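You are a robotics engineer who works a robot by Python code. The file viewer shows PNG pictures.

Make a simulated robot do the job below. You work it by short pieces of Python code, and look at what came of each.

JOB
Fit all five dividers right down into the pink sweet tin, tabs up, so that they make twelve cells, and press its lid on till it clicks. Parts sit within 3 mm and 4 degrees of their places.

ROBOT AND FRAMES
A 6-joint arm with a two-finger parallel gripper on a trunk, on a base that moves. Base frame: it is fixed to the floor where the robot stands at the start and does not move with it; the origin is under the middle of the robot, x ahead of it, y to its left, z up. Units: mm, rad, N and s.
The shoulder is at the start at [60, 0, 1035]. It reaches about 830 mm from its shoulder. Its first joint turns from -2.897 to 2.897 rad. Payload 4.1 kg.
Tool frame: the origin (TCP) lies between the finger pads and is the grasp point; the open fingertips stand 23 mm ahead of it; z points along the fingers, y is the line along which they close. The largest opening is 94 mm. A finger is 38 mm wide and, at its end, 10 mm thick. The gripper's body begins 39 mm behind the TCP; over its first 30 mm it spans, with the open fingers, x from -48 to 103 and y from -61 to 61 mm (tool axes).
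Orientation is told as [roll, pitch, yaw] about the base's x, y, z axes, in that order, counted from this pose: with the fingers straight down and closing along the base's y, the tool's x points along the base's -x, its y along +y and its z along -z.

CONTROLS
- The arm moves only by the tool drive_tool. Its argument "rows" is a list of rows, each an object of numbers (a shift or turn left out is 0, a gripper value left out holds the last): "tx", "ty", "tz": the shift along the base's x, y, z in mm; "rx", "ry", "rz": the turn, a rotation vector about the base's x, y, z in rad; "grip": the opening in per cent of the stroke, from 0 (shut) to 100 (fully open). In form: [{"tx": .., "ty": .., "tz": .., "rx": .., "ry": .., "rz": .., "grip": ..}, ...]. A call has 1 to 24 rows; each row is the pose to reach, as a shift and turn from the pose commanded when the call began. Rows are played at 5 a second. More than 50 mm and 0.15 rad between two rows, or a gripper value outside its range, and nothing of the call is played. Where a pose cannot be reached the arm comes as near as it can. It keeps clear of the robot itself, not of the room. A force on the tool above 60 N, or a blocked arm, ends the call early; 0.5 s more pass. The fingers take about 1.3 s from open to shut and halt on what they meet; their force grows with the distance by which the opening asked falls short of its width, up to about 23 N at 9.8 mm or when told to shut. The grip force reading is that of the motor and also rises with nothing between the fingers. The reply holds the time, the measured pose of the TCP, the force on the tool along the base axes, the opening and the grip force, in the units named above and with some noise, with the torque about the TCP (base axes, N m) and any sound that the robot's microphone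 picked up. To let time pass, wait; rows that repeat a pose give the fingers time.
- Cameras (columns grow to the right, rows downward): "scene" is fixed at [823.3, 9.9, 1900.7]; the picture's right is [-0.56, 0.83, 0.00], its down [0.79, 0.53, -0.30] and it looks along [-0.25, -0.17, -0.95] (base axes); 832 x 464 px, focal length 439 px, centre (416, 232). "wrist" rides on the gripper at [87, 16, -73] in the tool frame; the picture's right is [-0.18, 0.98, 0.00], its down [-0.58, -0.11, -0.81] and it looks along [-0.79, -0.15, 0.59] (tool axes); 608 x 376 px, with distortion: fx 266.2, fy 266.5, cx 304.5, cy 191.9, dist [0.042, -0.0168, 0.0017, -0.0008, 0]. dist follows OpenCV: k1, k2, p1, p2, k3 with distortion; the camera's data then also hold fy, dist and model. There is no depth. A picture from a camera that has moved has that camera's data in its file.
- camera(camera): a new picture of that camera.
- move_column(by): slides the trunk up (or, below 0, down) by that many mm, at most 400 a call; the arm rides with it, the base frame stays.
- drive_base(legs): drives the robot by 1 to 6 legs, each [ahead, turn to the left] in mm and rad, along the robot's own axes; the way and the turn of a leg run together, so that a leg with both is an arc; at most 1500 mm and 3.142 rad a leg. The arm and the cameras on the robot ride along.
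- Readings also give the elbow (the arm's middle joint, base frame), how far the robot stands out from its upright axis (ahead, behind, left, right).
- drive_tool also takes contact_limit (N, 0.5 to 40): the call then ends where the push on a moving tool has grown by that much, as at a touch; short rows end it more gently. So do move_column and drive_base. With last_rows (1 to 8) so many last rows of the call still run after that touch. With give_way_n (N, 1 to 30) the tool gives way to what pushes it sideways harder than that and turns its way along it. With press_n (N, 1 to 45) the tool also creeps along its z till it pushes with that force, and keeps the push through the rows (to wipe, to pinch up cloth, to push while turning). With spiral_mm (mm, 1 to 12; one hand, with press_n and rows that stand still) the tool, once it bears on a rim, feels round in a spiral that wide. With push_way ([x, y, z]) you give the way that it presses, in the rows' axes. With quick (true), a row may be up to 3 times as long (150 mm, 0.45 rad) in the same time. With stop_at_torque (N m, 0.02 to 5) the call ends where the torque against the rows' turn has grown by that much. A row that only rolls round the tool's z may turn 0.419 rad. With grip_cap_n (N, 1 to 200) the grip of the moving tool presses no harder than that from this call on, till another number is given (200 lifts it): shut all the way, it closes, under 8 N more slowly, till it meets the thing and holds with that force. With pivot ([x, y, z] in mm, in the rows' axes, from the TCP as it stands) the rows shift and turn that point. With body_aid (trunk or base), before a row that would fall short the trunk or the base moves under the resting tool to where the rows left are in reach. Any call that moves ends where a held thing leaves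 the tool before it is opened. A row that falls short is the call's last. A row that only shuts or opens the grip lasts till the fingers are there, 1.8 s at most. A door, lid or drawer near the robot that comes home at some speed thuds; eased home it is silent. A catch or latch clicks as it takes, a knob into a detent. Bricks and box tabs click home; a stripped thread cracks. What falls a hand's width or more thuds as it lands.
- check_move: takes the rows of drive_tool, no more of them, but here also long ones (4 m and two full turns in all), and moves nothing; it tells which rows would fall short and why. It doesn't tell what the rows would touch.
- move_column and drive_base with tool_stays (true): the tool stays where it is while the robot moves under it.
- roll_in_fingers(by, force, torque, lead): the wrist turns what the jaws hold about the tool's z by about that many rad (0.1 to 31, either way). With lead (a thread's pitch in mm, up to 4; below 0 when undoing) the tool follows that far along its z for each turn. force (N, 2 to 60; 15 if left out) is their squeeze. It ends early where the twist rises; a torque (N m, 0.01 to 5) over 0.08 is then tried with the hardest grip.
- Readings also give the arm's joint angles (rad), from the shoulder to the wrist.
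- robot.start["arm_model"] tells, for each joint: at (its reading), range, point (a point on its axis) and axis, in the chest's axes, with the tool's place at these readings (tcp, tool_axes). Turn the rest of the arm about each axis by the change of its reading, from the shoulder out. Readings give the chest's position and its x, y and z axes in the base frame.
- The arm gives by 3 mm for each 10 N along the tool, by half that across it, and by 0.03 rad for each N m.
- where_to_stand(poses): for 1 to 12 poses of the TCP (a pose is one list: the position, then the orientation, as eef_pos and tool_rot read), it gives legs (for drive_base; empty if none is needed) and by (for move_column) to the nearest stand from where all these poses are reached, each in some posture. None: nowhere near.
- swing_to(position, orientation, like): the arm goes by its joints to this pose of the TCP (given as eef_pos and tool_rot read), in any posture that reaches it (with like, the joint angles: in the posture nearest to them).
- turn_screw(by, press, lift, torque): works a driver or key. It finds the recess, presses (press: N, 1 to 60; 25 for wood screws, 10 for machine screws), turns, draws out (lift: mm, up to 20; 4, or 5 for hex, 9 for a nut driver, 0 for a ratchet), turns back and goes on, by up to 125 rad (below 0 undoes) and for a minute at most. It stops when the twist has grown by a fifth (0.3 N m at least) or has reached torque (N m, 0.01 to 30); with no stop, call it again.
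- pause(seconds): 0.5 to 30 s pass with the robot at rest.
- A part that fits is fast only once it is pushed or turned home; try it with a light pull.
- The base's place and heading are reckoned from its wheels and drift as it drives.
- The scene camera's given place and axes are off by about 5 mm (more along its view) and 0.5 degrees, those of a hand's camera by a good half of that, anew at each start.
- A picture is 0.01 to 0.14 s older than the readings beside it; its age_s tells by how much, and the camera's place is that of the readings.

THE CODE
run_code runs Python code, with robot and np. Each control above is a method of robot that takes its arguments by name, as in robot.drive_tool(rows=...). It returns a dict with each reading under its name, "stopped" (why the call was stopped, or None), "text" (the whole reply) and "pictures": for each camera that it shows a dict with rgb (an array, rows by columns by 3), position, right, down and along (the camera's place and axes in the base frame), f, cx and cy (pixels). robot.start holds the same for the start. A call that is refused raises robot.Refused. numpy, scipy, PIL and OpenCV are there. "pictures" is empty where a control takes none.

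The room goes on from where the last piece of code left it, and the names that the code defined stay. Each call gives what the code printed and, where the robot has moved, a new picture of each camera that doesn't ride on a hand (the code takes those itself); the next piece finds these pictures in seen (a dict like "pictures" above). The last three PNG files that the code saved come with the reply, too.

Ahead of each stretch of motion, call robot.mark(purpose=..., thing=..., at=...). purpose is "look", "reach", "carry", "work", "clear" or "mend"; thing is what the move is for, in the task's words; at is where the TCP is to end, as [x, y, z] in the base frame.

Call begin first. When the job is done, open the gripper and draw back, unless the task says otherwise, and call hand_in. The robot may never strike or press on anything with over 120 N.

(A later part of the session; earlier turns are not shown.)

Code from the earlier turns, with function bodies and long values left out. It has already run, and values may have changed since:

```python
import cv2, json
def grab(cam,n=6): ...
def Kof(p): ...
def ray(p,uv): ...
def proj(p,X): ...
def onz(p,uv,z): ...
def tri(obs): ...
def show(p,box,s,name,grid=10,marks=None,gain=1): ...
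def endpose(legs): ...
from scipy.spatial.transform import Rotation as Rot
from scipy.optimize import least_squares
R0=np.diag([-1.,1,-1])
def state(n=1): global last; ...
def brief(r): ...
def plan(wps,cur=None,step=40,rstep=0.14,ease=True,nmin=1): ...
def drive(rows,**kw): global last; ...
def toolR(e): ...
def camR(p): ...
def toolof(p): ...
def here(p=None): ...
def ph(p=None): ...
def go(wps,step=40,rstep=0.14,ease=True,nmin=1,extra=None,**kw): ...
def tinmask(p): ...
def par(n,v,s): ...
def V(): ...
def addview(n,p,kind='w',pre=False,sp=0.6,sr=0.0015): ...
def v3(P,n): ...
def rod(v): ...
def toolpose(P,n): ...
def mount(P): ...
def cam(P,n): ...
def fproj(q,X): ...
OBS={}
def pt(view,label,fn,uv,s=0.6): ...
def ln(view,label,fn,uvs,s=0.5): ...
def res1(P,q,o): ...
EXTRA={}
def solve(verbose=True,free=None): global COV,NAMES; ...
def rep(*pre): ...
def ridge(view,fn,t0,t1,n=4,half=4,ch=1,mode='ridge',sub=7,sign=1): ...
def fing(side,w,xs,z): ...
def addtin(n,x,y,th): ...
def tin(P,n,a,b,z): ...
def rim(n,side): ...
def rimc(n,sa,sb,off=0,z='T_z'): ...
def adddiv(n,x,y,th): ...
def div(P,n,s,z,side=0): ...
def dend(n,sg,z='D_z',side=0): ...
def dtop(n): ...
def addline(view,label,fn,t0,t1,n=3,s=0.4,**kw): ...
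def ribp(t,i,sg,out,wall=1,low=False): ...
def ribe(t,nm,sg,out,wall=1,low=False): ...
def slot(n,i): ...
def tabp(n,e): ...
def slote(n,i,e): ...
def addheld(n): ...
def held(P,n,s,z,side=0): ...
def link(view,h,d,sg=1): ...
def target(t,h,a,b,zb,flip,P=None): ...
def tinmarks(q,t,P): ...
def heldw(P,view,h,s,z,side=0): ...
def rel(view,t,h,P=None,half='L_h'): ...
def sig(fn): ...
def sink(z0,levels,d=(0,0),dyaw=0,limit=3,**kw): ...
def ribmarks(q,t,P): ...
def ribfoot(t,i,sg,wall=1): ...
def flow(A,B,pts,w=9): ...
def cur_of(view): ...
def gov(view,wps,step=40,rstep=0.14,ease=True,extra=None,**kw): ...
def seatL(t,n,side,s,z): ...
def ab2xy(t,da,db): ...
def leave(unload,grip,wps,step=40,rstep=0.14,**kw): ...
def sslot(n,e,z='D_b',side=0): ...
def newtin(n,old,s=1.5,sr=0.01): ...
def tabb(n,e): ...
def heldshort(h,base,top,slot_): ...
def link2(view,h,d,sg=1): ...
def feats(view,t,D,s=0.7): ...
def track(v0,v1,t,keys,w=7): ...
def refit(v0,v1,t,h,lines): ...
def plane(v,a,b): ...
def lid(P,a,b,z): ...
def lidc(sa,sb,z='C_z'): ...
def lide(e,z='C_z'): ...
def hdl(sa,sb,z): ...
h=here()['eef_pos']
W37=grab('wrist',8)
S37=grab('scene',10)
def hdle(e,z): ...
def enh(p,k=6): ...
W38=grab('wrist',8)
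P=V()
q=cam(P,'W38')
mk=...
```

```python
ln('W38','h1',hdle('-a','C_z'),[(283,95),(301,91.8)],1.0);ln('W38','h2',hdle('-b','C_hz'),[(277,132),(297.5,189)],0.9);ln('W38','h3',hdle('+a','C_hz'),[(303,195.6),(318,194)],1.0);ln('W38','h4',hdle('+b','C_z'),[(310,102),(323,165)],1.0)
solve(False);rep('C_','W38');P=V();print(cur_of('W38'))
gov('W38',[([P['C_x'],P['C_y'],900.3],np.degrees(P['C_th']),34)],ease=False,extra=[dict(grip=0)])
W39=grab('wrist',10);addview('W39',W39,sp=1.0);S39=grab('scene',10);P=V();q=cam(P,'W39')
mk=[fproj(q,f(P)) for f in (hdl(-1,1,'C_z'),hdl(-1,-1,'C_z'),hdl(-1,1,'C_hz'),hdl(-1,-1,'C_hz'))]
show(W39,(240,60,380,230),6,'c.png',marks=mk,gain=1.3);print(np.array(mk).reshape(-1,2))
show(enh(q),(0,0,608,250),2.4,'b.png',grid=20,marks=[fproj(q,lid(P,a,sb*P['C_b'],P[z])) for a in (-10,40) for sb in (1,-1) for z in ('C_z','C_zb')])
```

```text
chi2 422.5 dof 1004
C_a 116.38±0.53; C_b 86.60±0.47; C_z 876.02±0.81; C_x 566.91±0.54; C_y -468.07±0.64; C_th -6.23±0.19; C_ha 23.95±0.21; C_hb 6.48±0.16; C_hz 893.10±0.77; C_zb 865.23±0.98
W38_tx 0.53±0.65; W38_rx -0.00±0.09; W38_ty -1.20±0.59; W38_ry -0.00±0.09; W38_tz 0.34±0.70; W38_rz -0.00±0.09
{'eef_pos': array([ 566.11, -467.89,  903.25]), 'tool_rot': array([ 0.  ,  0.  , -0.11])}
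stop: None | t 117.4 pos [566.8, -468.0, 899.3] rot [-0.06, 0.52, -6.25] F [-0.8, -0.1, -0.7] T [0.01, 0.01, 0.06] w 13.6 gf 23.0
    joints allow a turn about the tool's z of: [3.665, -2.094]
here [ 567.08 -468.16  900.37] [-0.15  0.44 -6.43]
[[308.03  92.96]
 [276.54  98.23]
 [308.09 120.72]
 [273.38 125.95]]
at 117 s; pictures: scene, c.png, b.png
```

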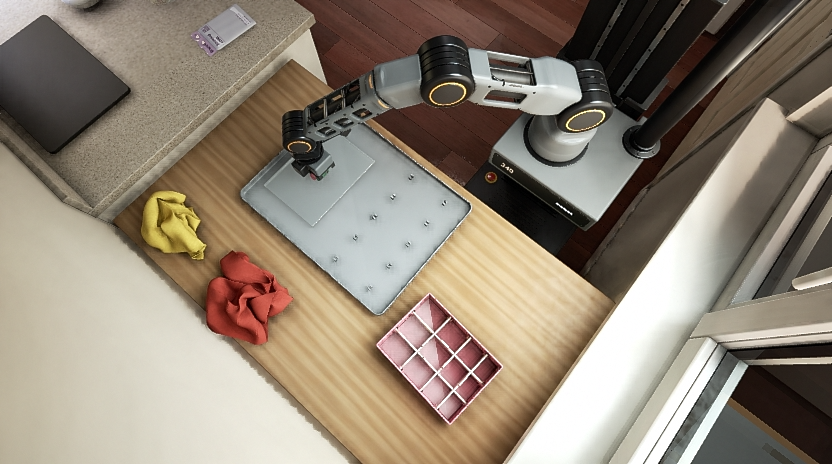

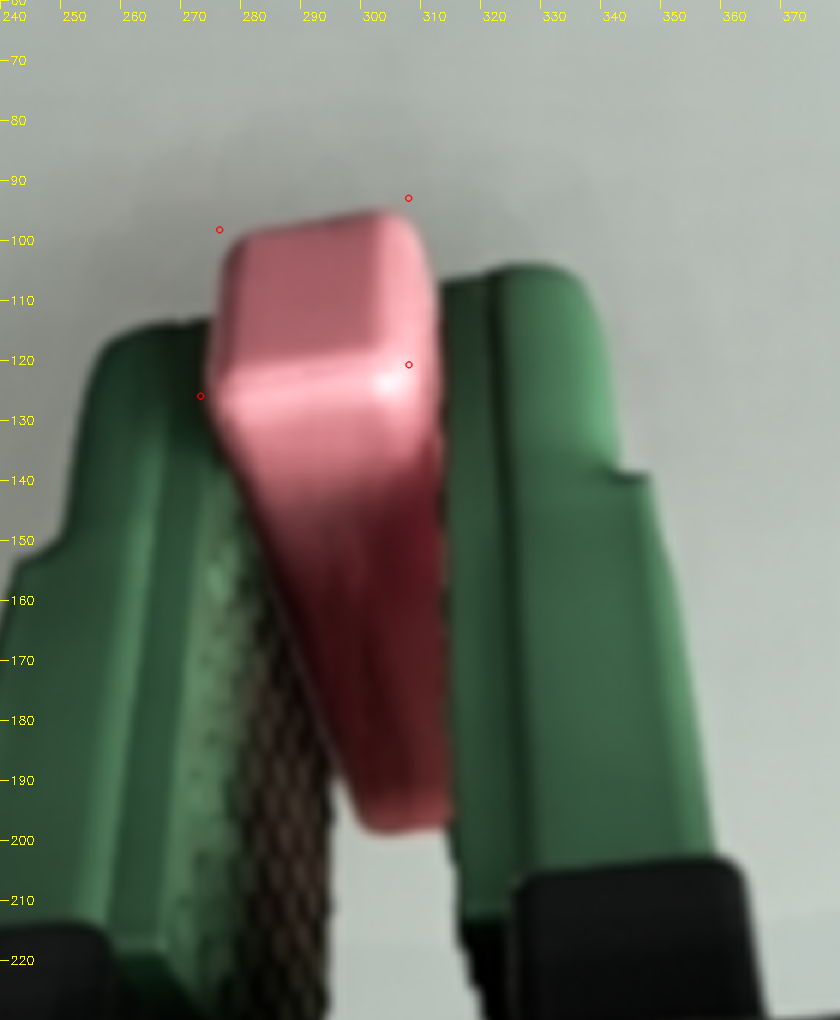

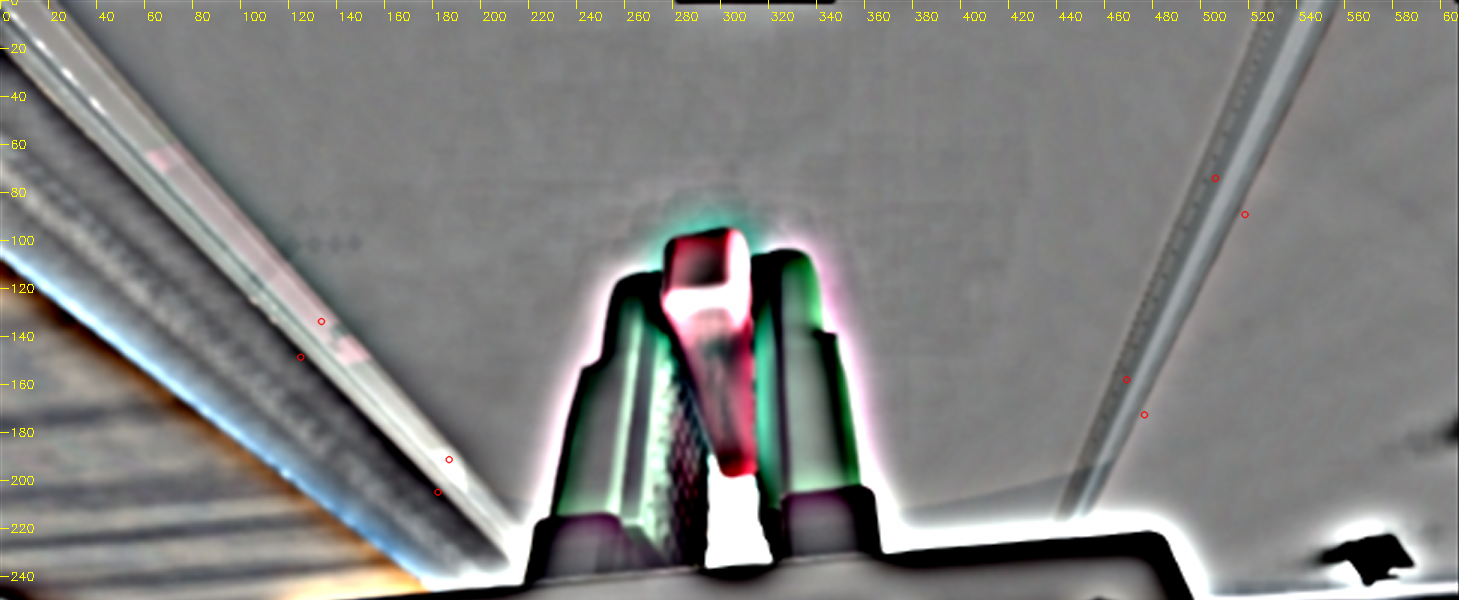

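```python
ln('W39','h1',hdle('-a','C_z'),[(283,98),(301,94.8)],1.0);ln('W39','h3',hdle('+a','C_hz'),[(303,200.3),(314,199.3)],1.0)
EXTRA['lidgrip']=lambda P:[(toolpose(P,'W39')[1].T@(lid(P,0,0,P['C_hz']-8)-toolpose(P,'W39')[0]))[1]/0.2]
solve(False);rep('C_','W39');P=V()
tg,Rg=toolpose(P,'W39');thg=P['C_th']
def lid_in_tool(P,a,b,z):
    tg,Rg=toolpose(P,'W39');Rl=Rot.from_euler('z',np.arctan2(-Rg[1,0],-Rg[0,0])).as_matrix()   # the fingers square the handle
    return Rg.T@(lid(P,0,0,z)+Rl@[a,b,0]-tg)
print(lid_in_tool(P,0,0,P['C_zb']))
yaw=P['t6_th'];Rt=Rot.from_euler('z',yaw-np.arctan2(-Rg[1,0],-Rg[0,0])).as_matrix()@Rg
EL=np.degrees(Rot.from_matrix(Rt@R0).as_euler('xyz'))
X=tin(P,'t6',0,0,P['T_z']+7)-Rt@lid_in_tool(P,0,0,P['C_zb']);print(X,EL)
robot.mark(purpose='carry',thing='lid',at=[float(X[0]),float(X[1]),float(X[2]-15)])
h=here();e0=np.degrees(h['tool_rot']);h=h['eef_pos']
go([(h+[0,0,20],e0,0),(h+[5,14,58],e0+[0,0,3],0),([600,-385,985],[EL[0],EL[1],10],0),([768,10,980],EL-[0,0,4],0),(X,EL,0)],step=36,rstep=0.12)
W40=grab('wrist',10);S40=grab('scene',14);addview('W40',W40,sp=1.2);addview('S40',S40,'s')
P=V();q=cam(P,'W40')
show(W40,(0,0,608,250),2.4,'a.png',grid=20);show(S40,(365,280,515,435),8,'b.png')
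```

```text
chi2 422.9 dof 1009
C_a 116.39±0.52; C_b 86.59±0.46; C_z 876.06±0.78; C_x 566.93±0.52; C_y -468.09±0.55; C_th -6.23±0.19; C_ha 23.96±0.20; C_hb 6.48±0.16; C_hz 893.19±0.73; C_zb 865.26±0.96
W39_tx -0.05±0.64; W39_rx 0.00±0.09; W39_ty 0.10±0.54; W39_ry 0.00±0.09; W39_tz -0.43±0.69; W39_rz -0.00±0.09
[-0.18  0.05 34.68]
[776.78  30.57 956.77] [-0.15  0.45 78.3 ]
stop: None | t 121.5 pos [778.8, 28.4, 953.4] rot [-0.17, 0.4, 78.72] F [0.5, -0.2, -1.9] T [0.01, -0.02, 0.01] w 13.5 gf 23.0
    joints allow a turn about the tool's z of: [4.189, -1.571]
here [777.59  29.44 953.99] [-0.08  0.22 78.62]
at 121 s; pictures: scene, a.png, b.png
```

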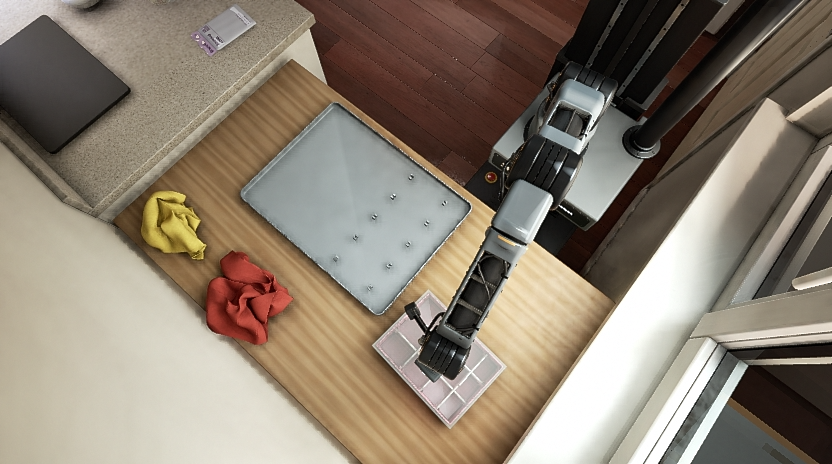

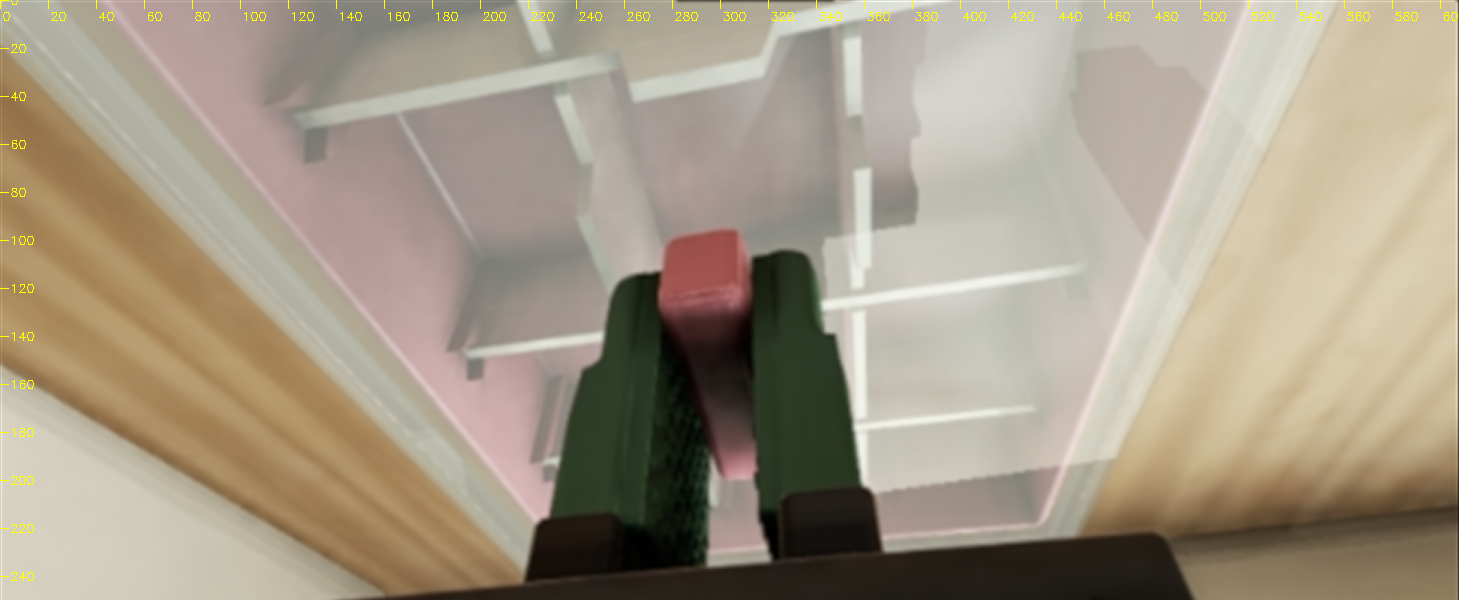

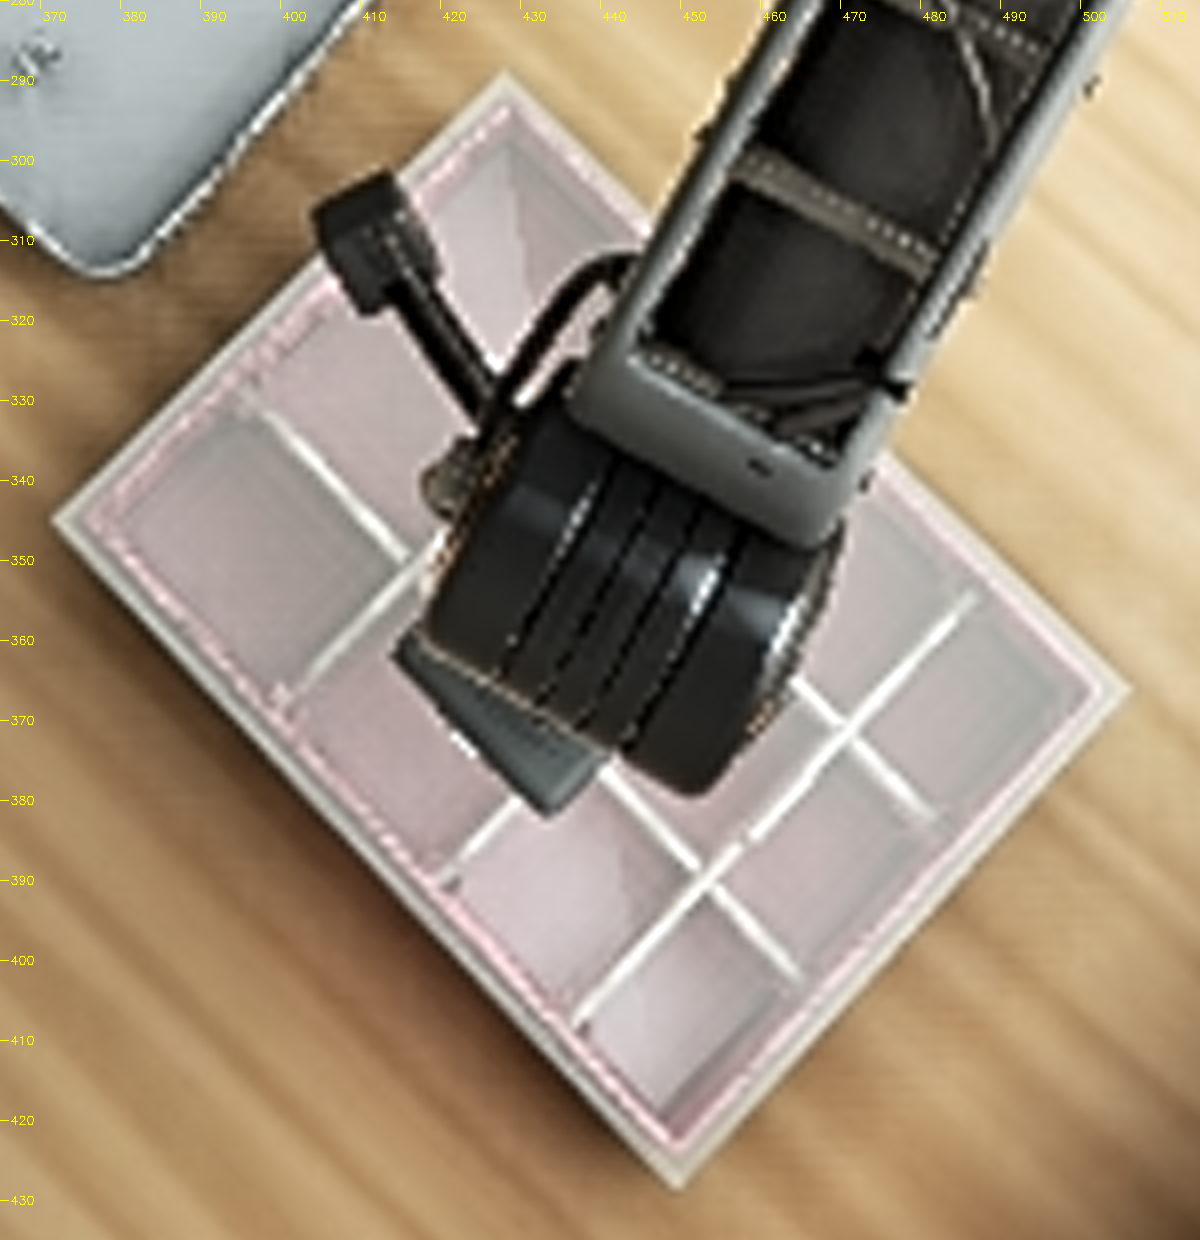

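```python
def lidfit(view,ztop,t,segs,x0=None):
    P=V();q=cam(P,view);x=np.array(x0 if x0 is not None else [P[t+'_x'],P[t+'_y'],P[t+'_th'],116.6,86.6])
    def cor(x,sa,sb):
        c,s=np.cos(x[2]),np.sin(x[2]);a,b=sa*x[3],sb*x[4];return np.array([x[0]+a*c+b*s,x[1]+a*s-b*c,ztop])
    E={'near':((-1,-1),(1,-1)),'far':((-1,1),(1,1)),'lo':((-1,-1),(-1,1)),'hi':((1,-1),(1,1))}
    for it in range(2):
        obs=[]
        for side,a,b,n in segs:
            u=ridge(view,lambda P:[cor(x,*c) for c in E[side]],a,b,n,half=1.6,ch=2,mode='edge',sign=0)
            obs.append((side,onz(q,u,ztop)))
        def f(x):
            c,s=np.cos(x[2]),np.sin(x[2]);out=[]
            for side,X in obs:
                d=X[:,:2]-x[:2];a=d@[c,s];b=d@[s,-c]
                out+=list({'near':b+x[4],'far':b-x[4],'lo':a+x[3],'hi':a-x[3]}[side])
            return np.array(out)
        x=least_squares(f,x,loss='soft_l1',f_scale=0.4).x
    c,s=np.cos(P[t+'_th']),np.sin(P[t+'_th']);d=x[:2]-[P[t+'_x'],P[t+'_y']]
    print('lid: da %.2f db %.2f dth %.2f  half %.2f %.2f rms %.2f'%(d@[c,s],d@[s,-c],np.degrees(x[2]-P[t+'_th']),x[3],x[4],f(x).std()));return x
SEG=[('lo',.03,.17,2),('lo',.5,.96,4),('far',.03,.97,8),('hi',.04,.96,6),('near',.03,.2,2),('near',.62,.97,4)]
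x=lidfit('S40',930,'t6',SEG)
addline('W40','near',rim('t6','near'),0.3,0.97,n=5,half=4);addline('W40','far',rim('t6','far'),0.3,0.9,n=5,half=4);addline('W40','hi',rim('t6','hi'),0.05,0.38,n=3,half=4)
solve(False);rep('W40','t6');P=V()
t,Rt=toolpose(P,'W40');c,s=np.cos(P['t6_th']),np.sin(P['t6_th'])
for a,b in ((0,0),(116,86),(116,-86),(-116,86),(-116,-86)):
    X=t+Rt@lid_in_tool(P,a,b,P['C_zb']);d=X[:2]-[P['t6_x'],P['t6_y']];print((a,-b),np.round([d@[c,s]-a,d@[s,-c]+b,X[2]],2))
x=lidfit('S40',930,'t6',SEG)
print(flow(W39,W40,[(290,97),(279,125),(306,199)],w=5))
show(W40,(240,60,380,230),6,'c.png',gain=1.2)
```

```text
lid: da -0.53 db 1.96 dth 0.42  half 116.45 86.57 rms 0.15
chi2 426.8 dof 1022
W40_tx 0.63±0.43; W40_rx -0.07±0.08; W40_ty -0.50±0.64; W40_ry 0.00±0.08; W40_tz 0.50±0.34; W40_rz -0.02±0.08
t6_x 776.69±0.41; t6_y 30.53±0.40; t6_th 78.43±0.14
(0, 0) [ -1.21   1.81 919.78]
(116, -86) [ -1.48   1.45 920.2 ]
(116, 86) [ -0.95   1.45 920.02]
(-116, -86) [ -1.47   2.16 919.53]
(-116, 86) [ -0.95   2.16 919.35]
lid: da -0.55 db 2.00 dth 0.31  half 116.47 86.58 rms 0.12
[[304.29 110.24]
 [278.3  122.92]
 [292.84 245.19]]
at 121 s; pictures: c.png
```

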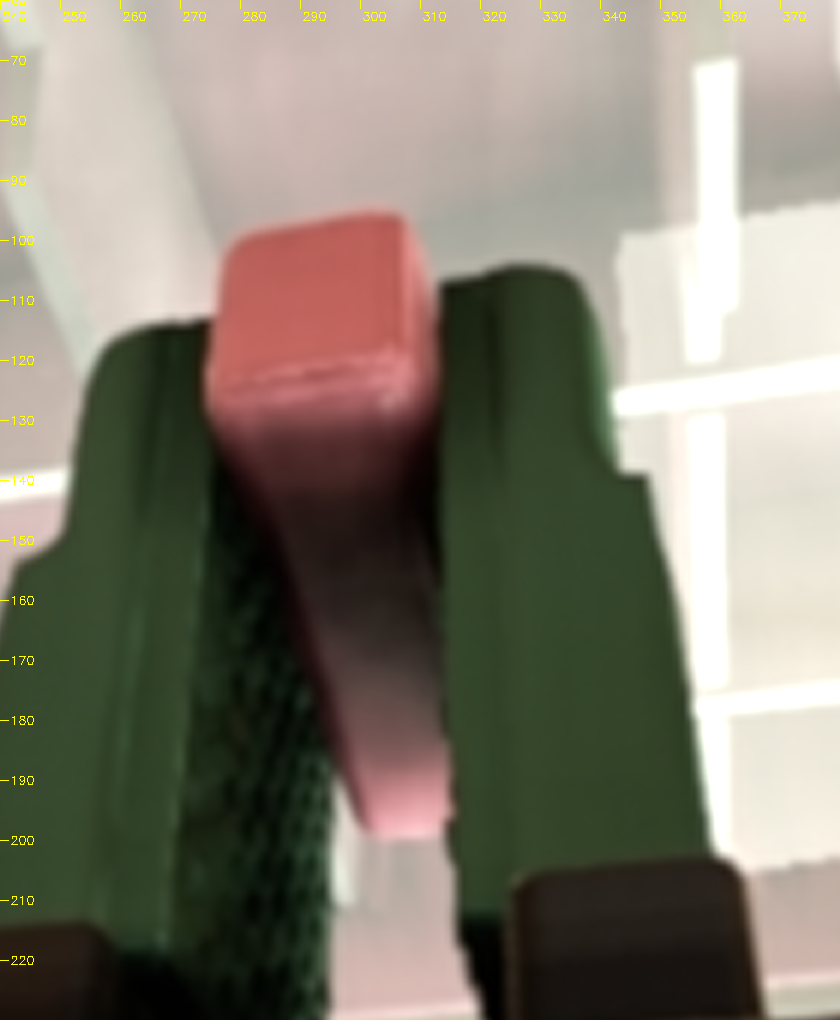

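```python
d=ab2xy('t6',0.7,-1.8);ax=np.array([-np.sin(P['t6_th']),np.cos(P['t6_th'])])*np.radians(0.1)
row=dict(tx=float(d[0]),ty=float(d[1]),rx=float(ax[0]),ry=float(ax[1]),rz=float(np.radians(-0.15)))
drive([dict(row,tz=-0.7),dict(row,tz=-1.5)],contact_limit=4);ph()
def lidcheck(n,zt):
    W=grab('wrist',6);S=grab('scene',10);addview('W'+n,W,sp=1.2);addview('S'+n,S,'s')
    for _ in range(2):
        addline('W'+n,'near',rim('t6','near'),0.32,0.95,n=5,half=4);addline('W'+n,'far',rim('t6','far'),0.3,0.88,n=5,half=4);addline('W'+n,'hi',rim('t6','hi'),0.05,0.36,n=3,half=4)
        solve(False,free=lambda k:k.startswith('W'+n+'_'))
    P=V();t,Rt=toolpose(P,'W'+n);c,s=np.cos(P['t6_th']),np.sin(P['t6_th'])
    for a,b in ((0,0),(116,86),(116,-86),(-116,86),(-116,-86)):
        X=t+Rt@lid_in_tool(P,a,b,P['C_zb']);d=X[:2]-[P['t6_x'],P['t6_y']];print((a,-b),np.round([d@[c,s]-a,d@[s,-c]+b,X[2]],2))
    lidfit('S'+n,zt,'t6',SEG);return W,S
W41,S41=lidcheck('41',929)
```

```text
stop: None | t 122.4 pos [775.5, 30.6, 954.2] rot [-0.17, 0.4, 78.61] F [-0.8, -0.5, -1.7] T [0.02, -0.02, 0.03] w 13.5 gf 22.4
    joints allow a turn about the tool's z of: [4.189, -1.571]
here [775.02  30.24 953.03] [-0.14  0.34 78.56]
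chi2 397.0 dof 1035
chi2 401.0 dof 1035
(0, 0) [ -7.6   -1.28 919.24]
(116, -86) [ -7.81  -1.56 919.06]
(116, 86) [ -7.4   -1.56 919.27]
(-116, -86) [ -7.8   -1.01 919.22]
(-116, 86) [ -7.4   -1.01 919.43]
lid: da -0.41 db -1.05 dth 0.21  half 116.58 86.57 rms 0.14
at 122 s; pictures: scene
```

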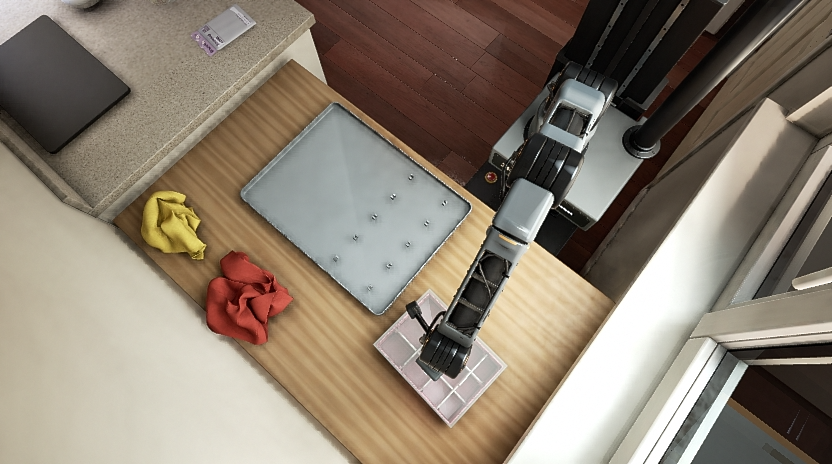

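```python
OBS.pop(('W41','hi'))
r=sink(919.2,[918,917,916,915,914,913,912,911,910,909,908,907,906,905,904],d=ab2xy('t6',0.4,0.6),limit=4)
S42=grab('scene',10);addview('S42',S42,'s');z=here()['eef_pos'][2]
x=lidfit('S42',z-23.9,'t6',SEG)
W42=grab('wrist',6);show(W42,(0,0,608,250),2.4,'a.png',grid=20);show(S42,(365,280,515,435),7,'b.png')
```

```text
stop: stopped in row 8: the force on the tool changed by as much as was asked; the commanded pose now lies on the row's line, as far along as the tool got | t 124.6 pos [776.2, 30.1, 950.2] rot [-0.8, 0.34, 78.61] F [-1.2, 0.0, 0.2] T [-0.01, -0.1, 0.0] w 13.5 gf 22.8
    joints allow a turn about the tool's z of: [4.189, -1.571]
    stopped in row 8: the force on the tool changed by as much as was asked; the commanded pose now lies on the row's line, as far along as the tool got
here [774.8   30.48 950.1 ] [-0.8   0.35 78.6 ]
lid: da -0.64 db -0.03 dth 0.21  half 116.49 86.39 rms 0.17
at 125 s; pictures: scene, a.png, b.png
```

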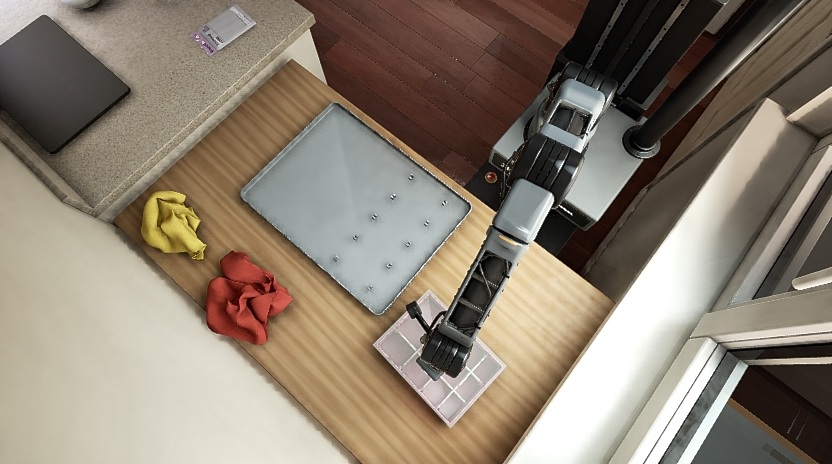

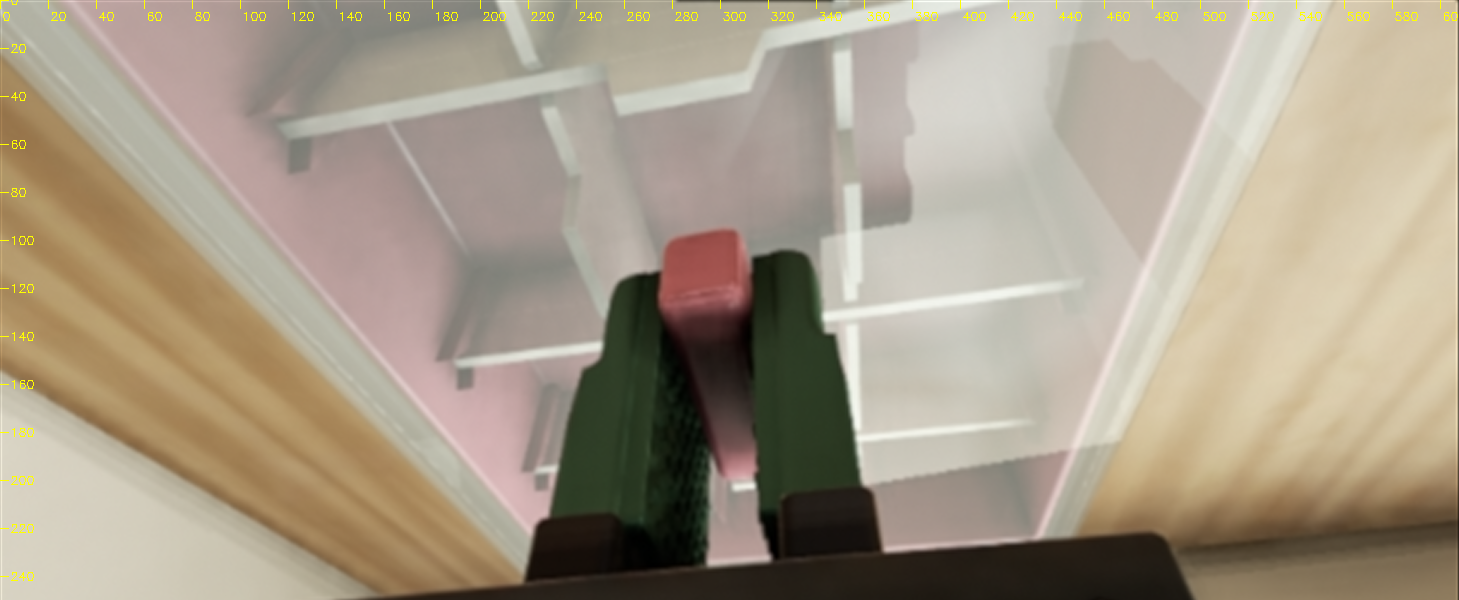

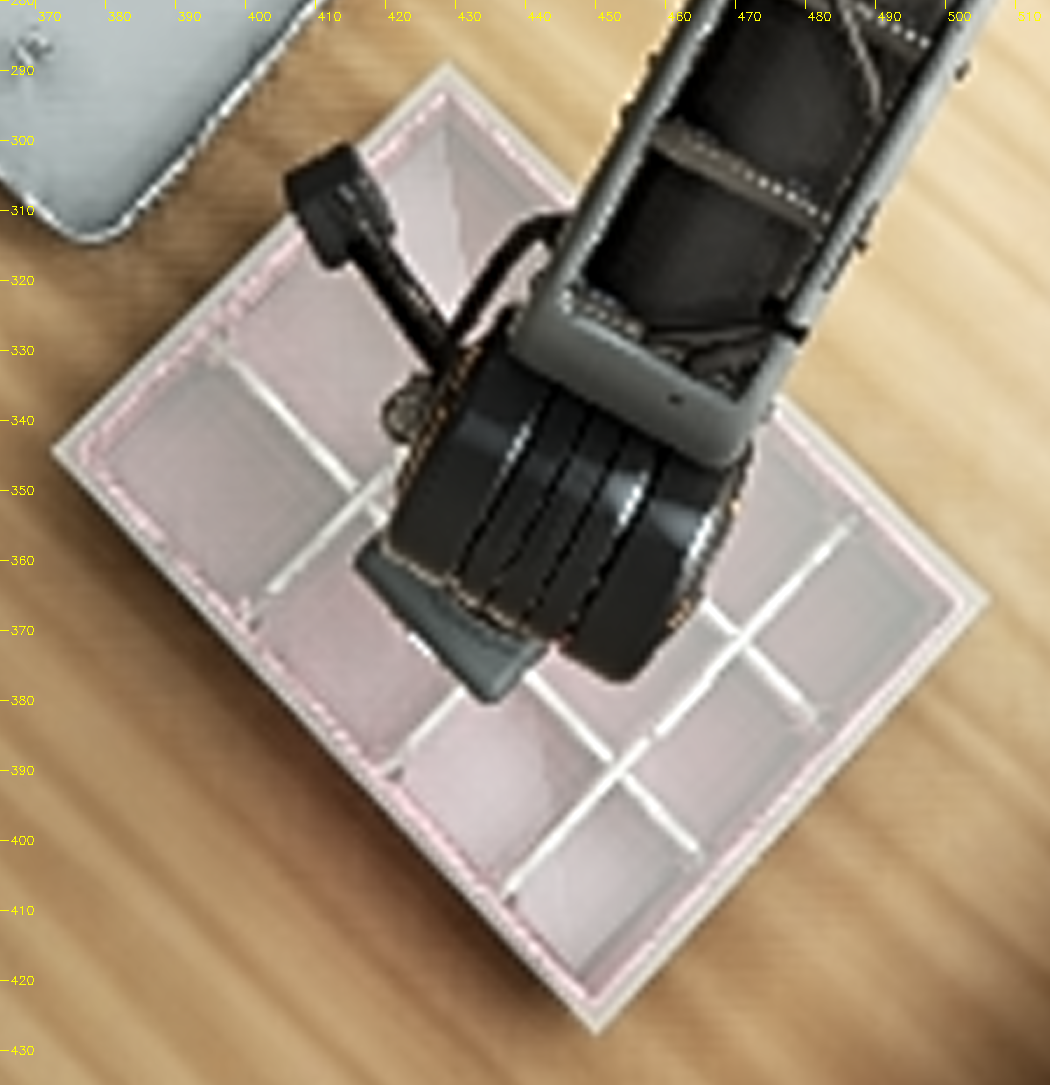

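```python
d=ab2xy('t6',0.6,1.0)
rows=[dict(tx=float(d[0]),ty=float(d[1]),tz=z,rz=float(np.radians(-0.1))) for z in (0.3,0.3,-0.7,-1.7,-2.7,-3.7,-4.7,-5.7,-6.7,-7.7,-8.7,-9.7)]
drive(rows,contact_limit=5);ph()
S43=grab('scene',10);addview('S43',S43,'s');z=here()['eef_pos'][2]
x=lidfit('S43',z-23.9,'t6',SEG)
W43=grab('wrist',6);show(W43,(0,0,608,250),2.4,'a.png',grid=20);show(S43,(365,280,515,435),7,'b.png')
```

```text
stop: stopped in row 10: the force on the tool changed by as much as was asked; the commanded pose now lies on the row's line, as far along as the tool got | t 127.1 pos [776.3, 31.5, 945.0] rot [-0.11, 0.4, 78.09] F [0.2, -1.0, 0.9] T [0.02, 0.05, 0.03] w 13.5 gf 22.9
    joints allow a turn about the tool's z of: [4.189, -1.571]
    stopped in row 10: the force on the tool changed by as much as was asked; the commanded pose now lies on the row's line, as far along as the tool got
here [777.44  30.48 945.34] [-0.05  0.31 78.19]
lid: da -0.13 db 0.29 dth -0.19  half 116.43 86.56 rms 0.10
at 127 s; pictures: scene, a.png, b.png
```

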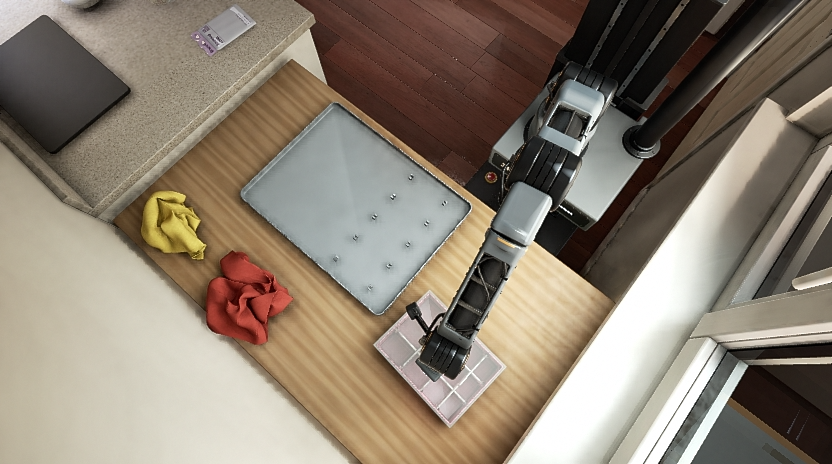

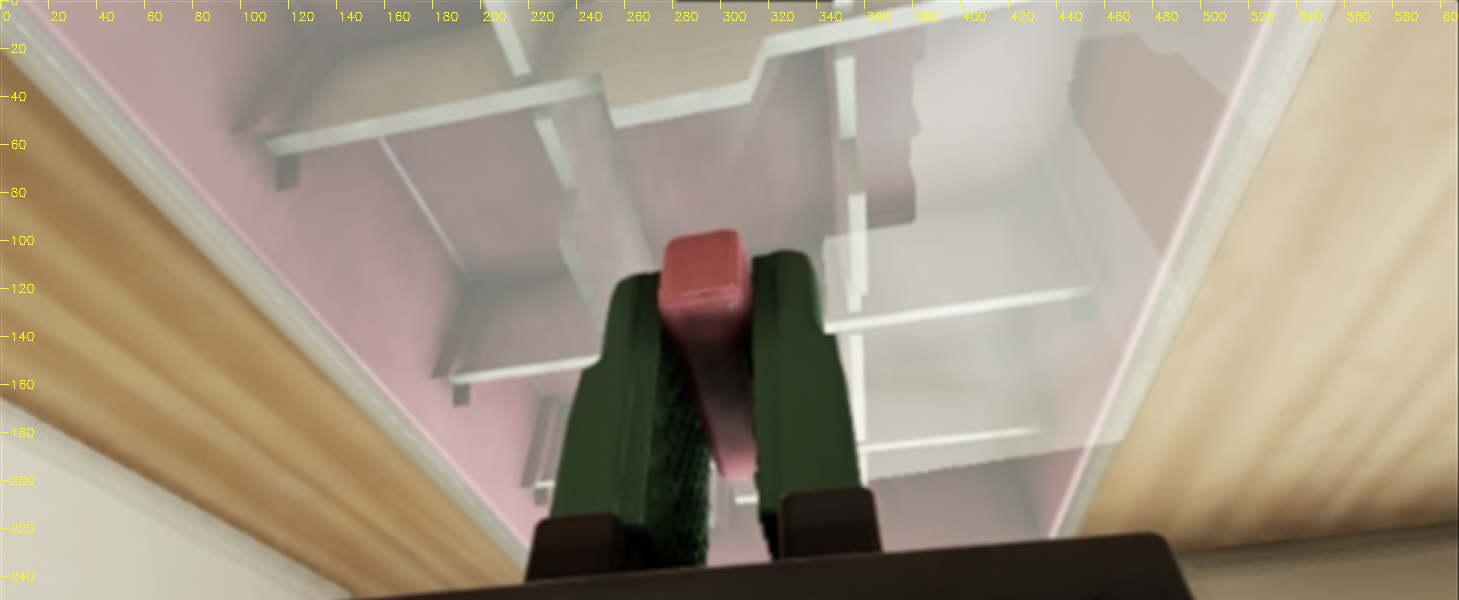

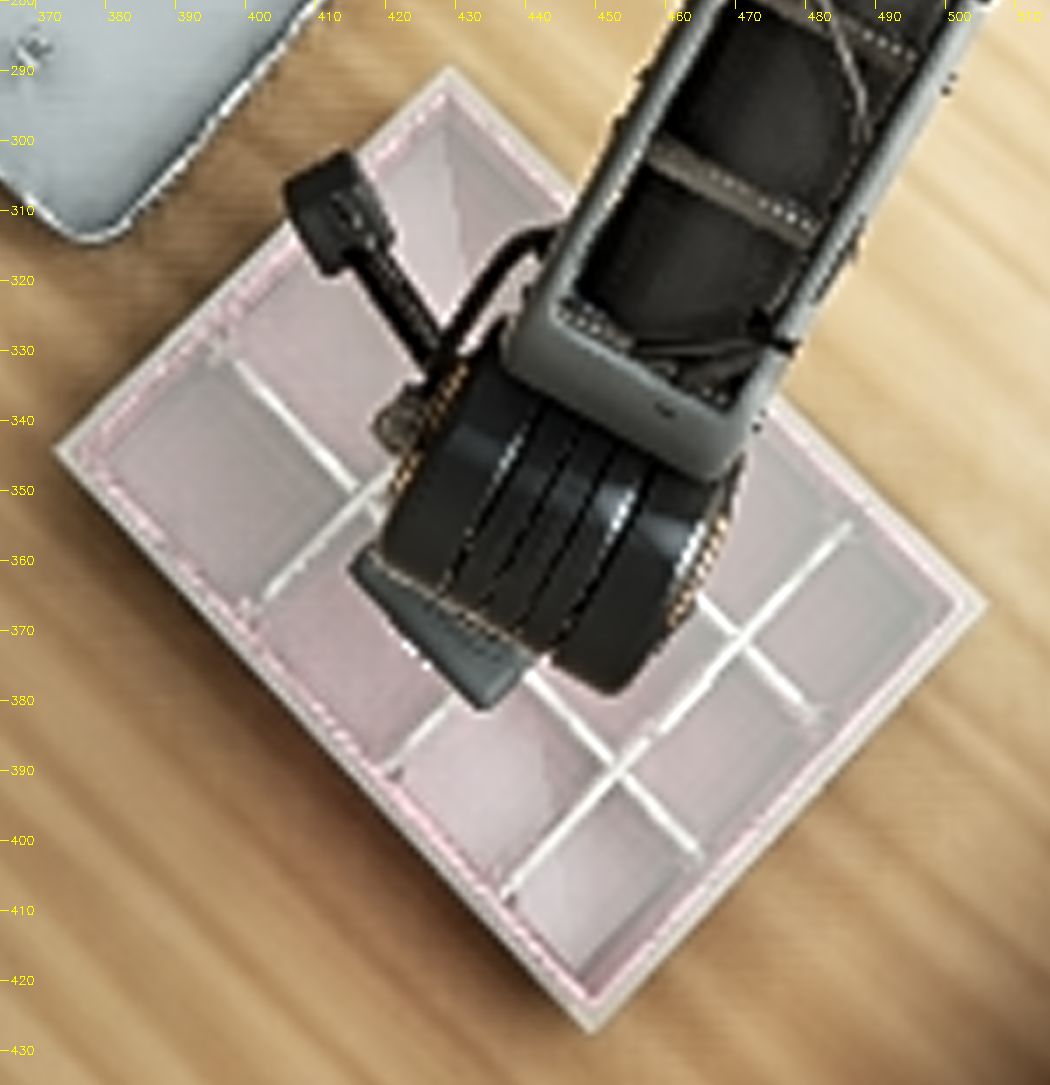

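```python
robot.mark(purpose='work',thing='lid',at=[777,31,942])
r=drive([dict(tz=0.)]*8,press_n=28);ph();print(r['text'])
W44=grab('wrist',6);show(W44,(0,0,608,250),2.4,'a.png',grid=20)
```

```text
stop: None | t 128.9 pos [776.3, 30.7, 943.6] rot [-0.57, 0.34, 78.15] F [-1.1, -3.3, 26.3] T [-0.06, 0.26, 0.03] w 13.5 gf 23.1
    mean force: [-0.37, -2.81, 20.8]
    joints allow a turn about the tool's z of: [4.189, -1.571]
    heard: snap
here [776.35  31.14 944.32] [-0.59  0.23 78.18]
t: 128.9
eef_pos: [776.3, 30.7, 943.6]
tool_rot: [-0.01, 0.006, 1.364]
force: [-1.1, -3.3, 26.3]
mean force: [-0.37, -2.81, 20.8]
ft_torque: [-0.06, 0.26, 0.03]
gripper_width: 13.5
gripper_force: 23.1
joint angles: [-0.18, 0.981, 0.0, 1.101, -0.009, 1.054, -1.283]
elbow: [467.6, 8.2, 1251.3]
joints allow a turn about the tool's z of: [4.189, -1.571]
trunk travel left (down, up): [-539.0, 51.0]
robot x, y, heading: [125.1, -8.8, -0.103]
stands out: [691.0, 258.0, 268.0, 268.0]
chest position: [126.5, -6.2, 1108.7]
chest axes: [[0.9947, -0.1027, 0.0019], [0.1027, 0.9947, 0.0005], [-0.0019, -0.0003, 1.0]]
heard: snap
at 129 s; pictures: scene, a.png
```

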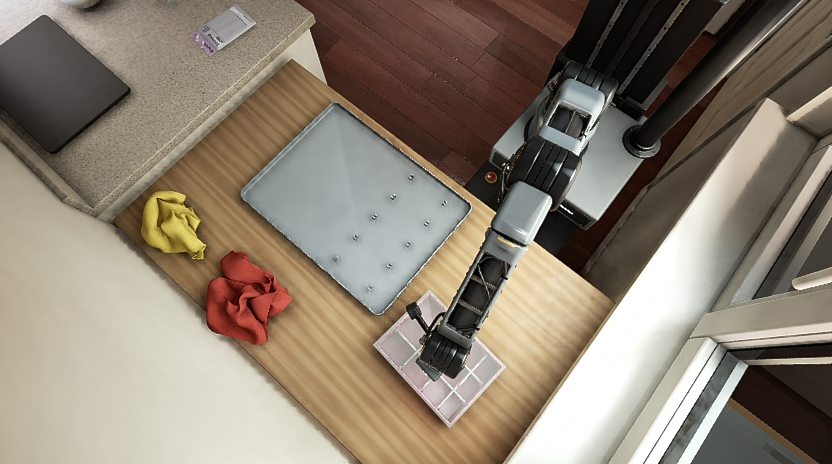

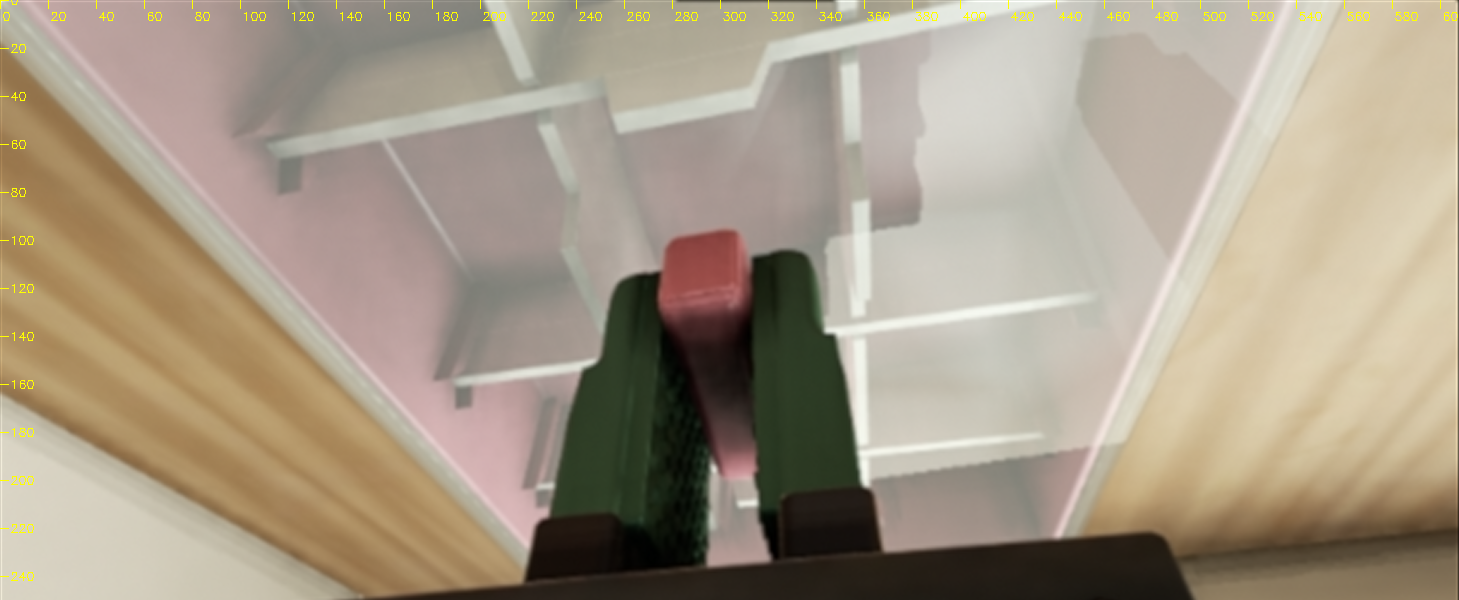

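```python
r=drive([dict(tz=z) for z in (4,8,10.5,10.5,10.5)]);ph()
if r['force'][2]>-2.5:
    r=drive([dict(tz=z) for z in (1.2,2.2,2.2,2.2)]);ph()
W45=grab('wrist',6);show(W45,(0,0,608,250),2.4,'a.png',grid=20)
pts=[(120,72),(192,166),(257,52),(320,20),(455,124),(356,186)]
print(flow(W43,W44,pts)-pts);print(flow(W43,W45,pts)-pts)
```

```text
stop: None | t 130.0 pos [776.3, 30.8, 943.6] rot [-0.4, 0.29, 78.21] F [0.5, -2.4, 6.8] T [0.17, -0.04, 0.11] w 13.5 gf 22.7
    mean force: [0.78, -2.7, 7.52]
    joints allow a turn about the tool's z of: [4.189, -1.571]
here [776.38  31.18 944.28] [-0.46  0.23 78.19]
stop: None | t 130.9 pos [776.4, 30.8, 943.6] rot [-0.34, 0.34, 78.27] F [0.7, -0.9, 3.7] T [0.16, -0.11, 0.03] w 13.5 gf 23.2
    mean force: [-0.22, -1.05, 3.63]
    joints allow a turn about the tool's z of: [4.189, -1.571]
here [776.18  29.04 943.29] [-0.29  0.26 78.11]
[[1.   1.18]
 [0.99 0.89]
 [1.29 2.29]
 [2.98 1.72]
 [0.   0.  ]
 [0.04 0.33]]
[[0.74 1.36]
 [0.46 1.17]
 [0.96 2.53]
 [3.93 1.42]
 [0.   0.  ]
 [0.04 0.42]]
at 131 s; pictures: scene, a.png
```

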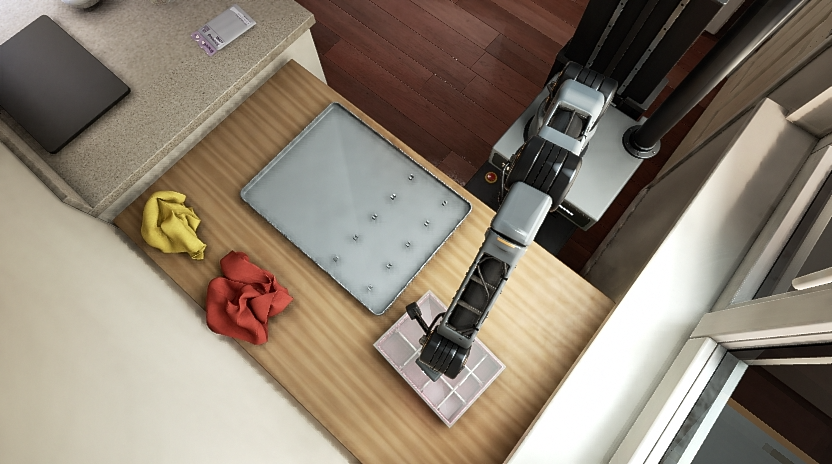

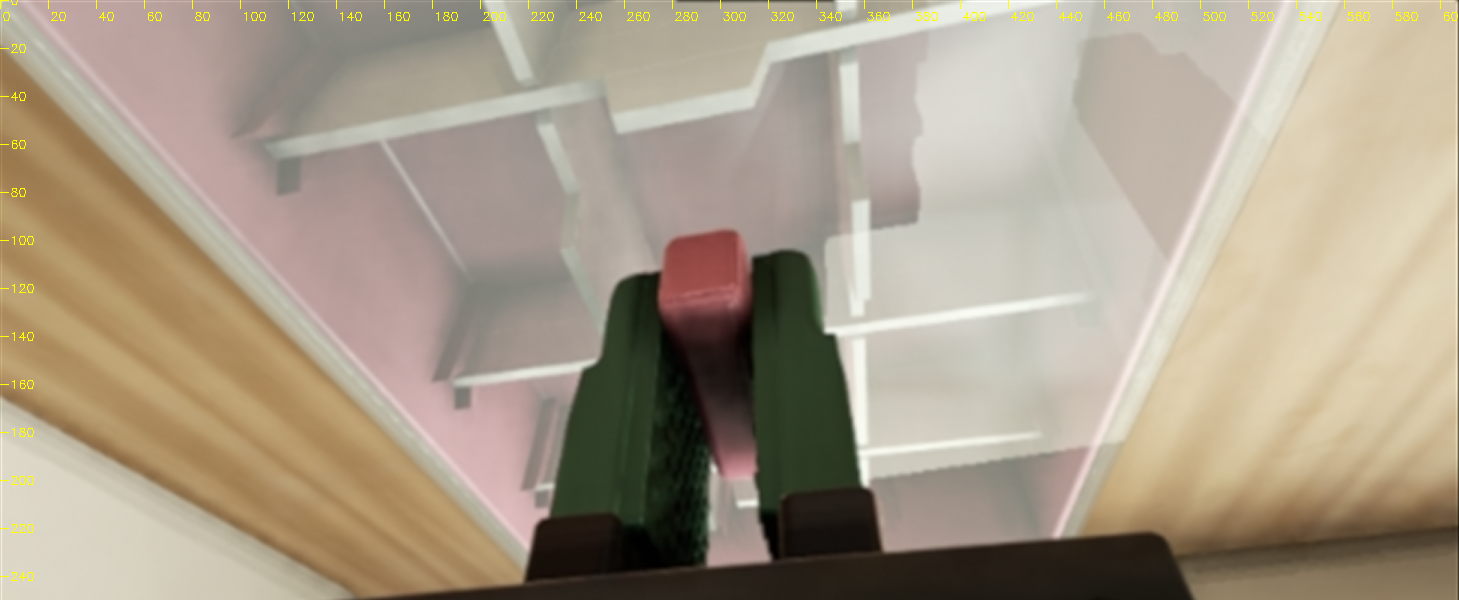

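```python
r=drive([dict(tz=z) for z in (2.5,5,5,5)]);ph()
W46=grab('wrist',6);show(W46,(0,0,608,250),2.4,'a.png',grid=20)
print(flow(W45,W46,pts)-pts)
```

```text
stop: None | t 132.1 pos [777.4, 31.5, 946.5] rot [-0.23, 0.4, 78.09] F [0.2, 0.2, -0.7] T [0.0, 0.02, 0.0] w 13.5 gf 23.1
    mean force: [0.19, -0.53, -2.75]
    joints allow a turn about the tool's z of: [4.189, -1.571]
    heard: pop
here [777.16  30.08 946.81] [-0.15  0.42 78.11]
[[ 1.99 -4.  ]
 [ 1.27 -3.71]
 [ 0.7  -5.38]
 [-0.64 -4.  ]
 [ 0.    0.  ]
 [ 0.02  0.1 ]]
at 132 s; pictures: scene, a.png
```

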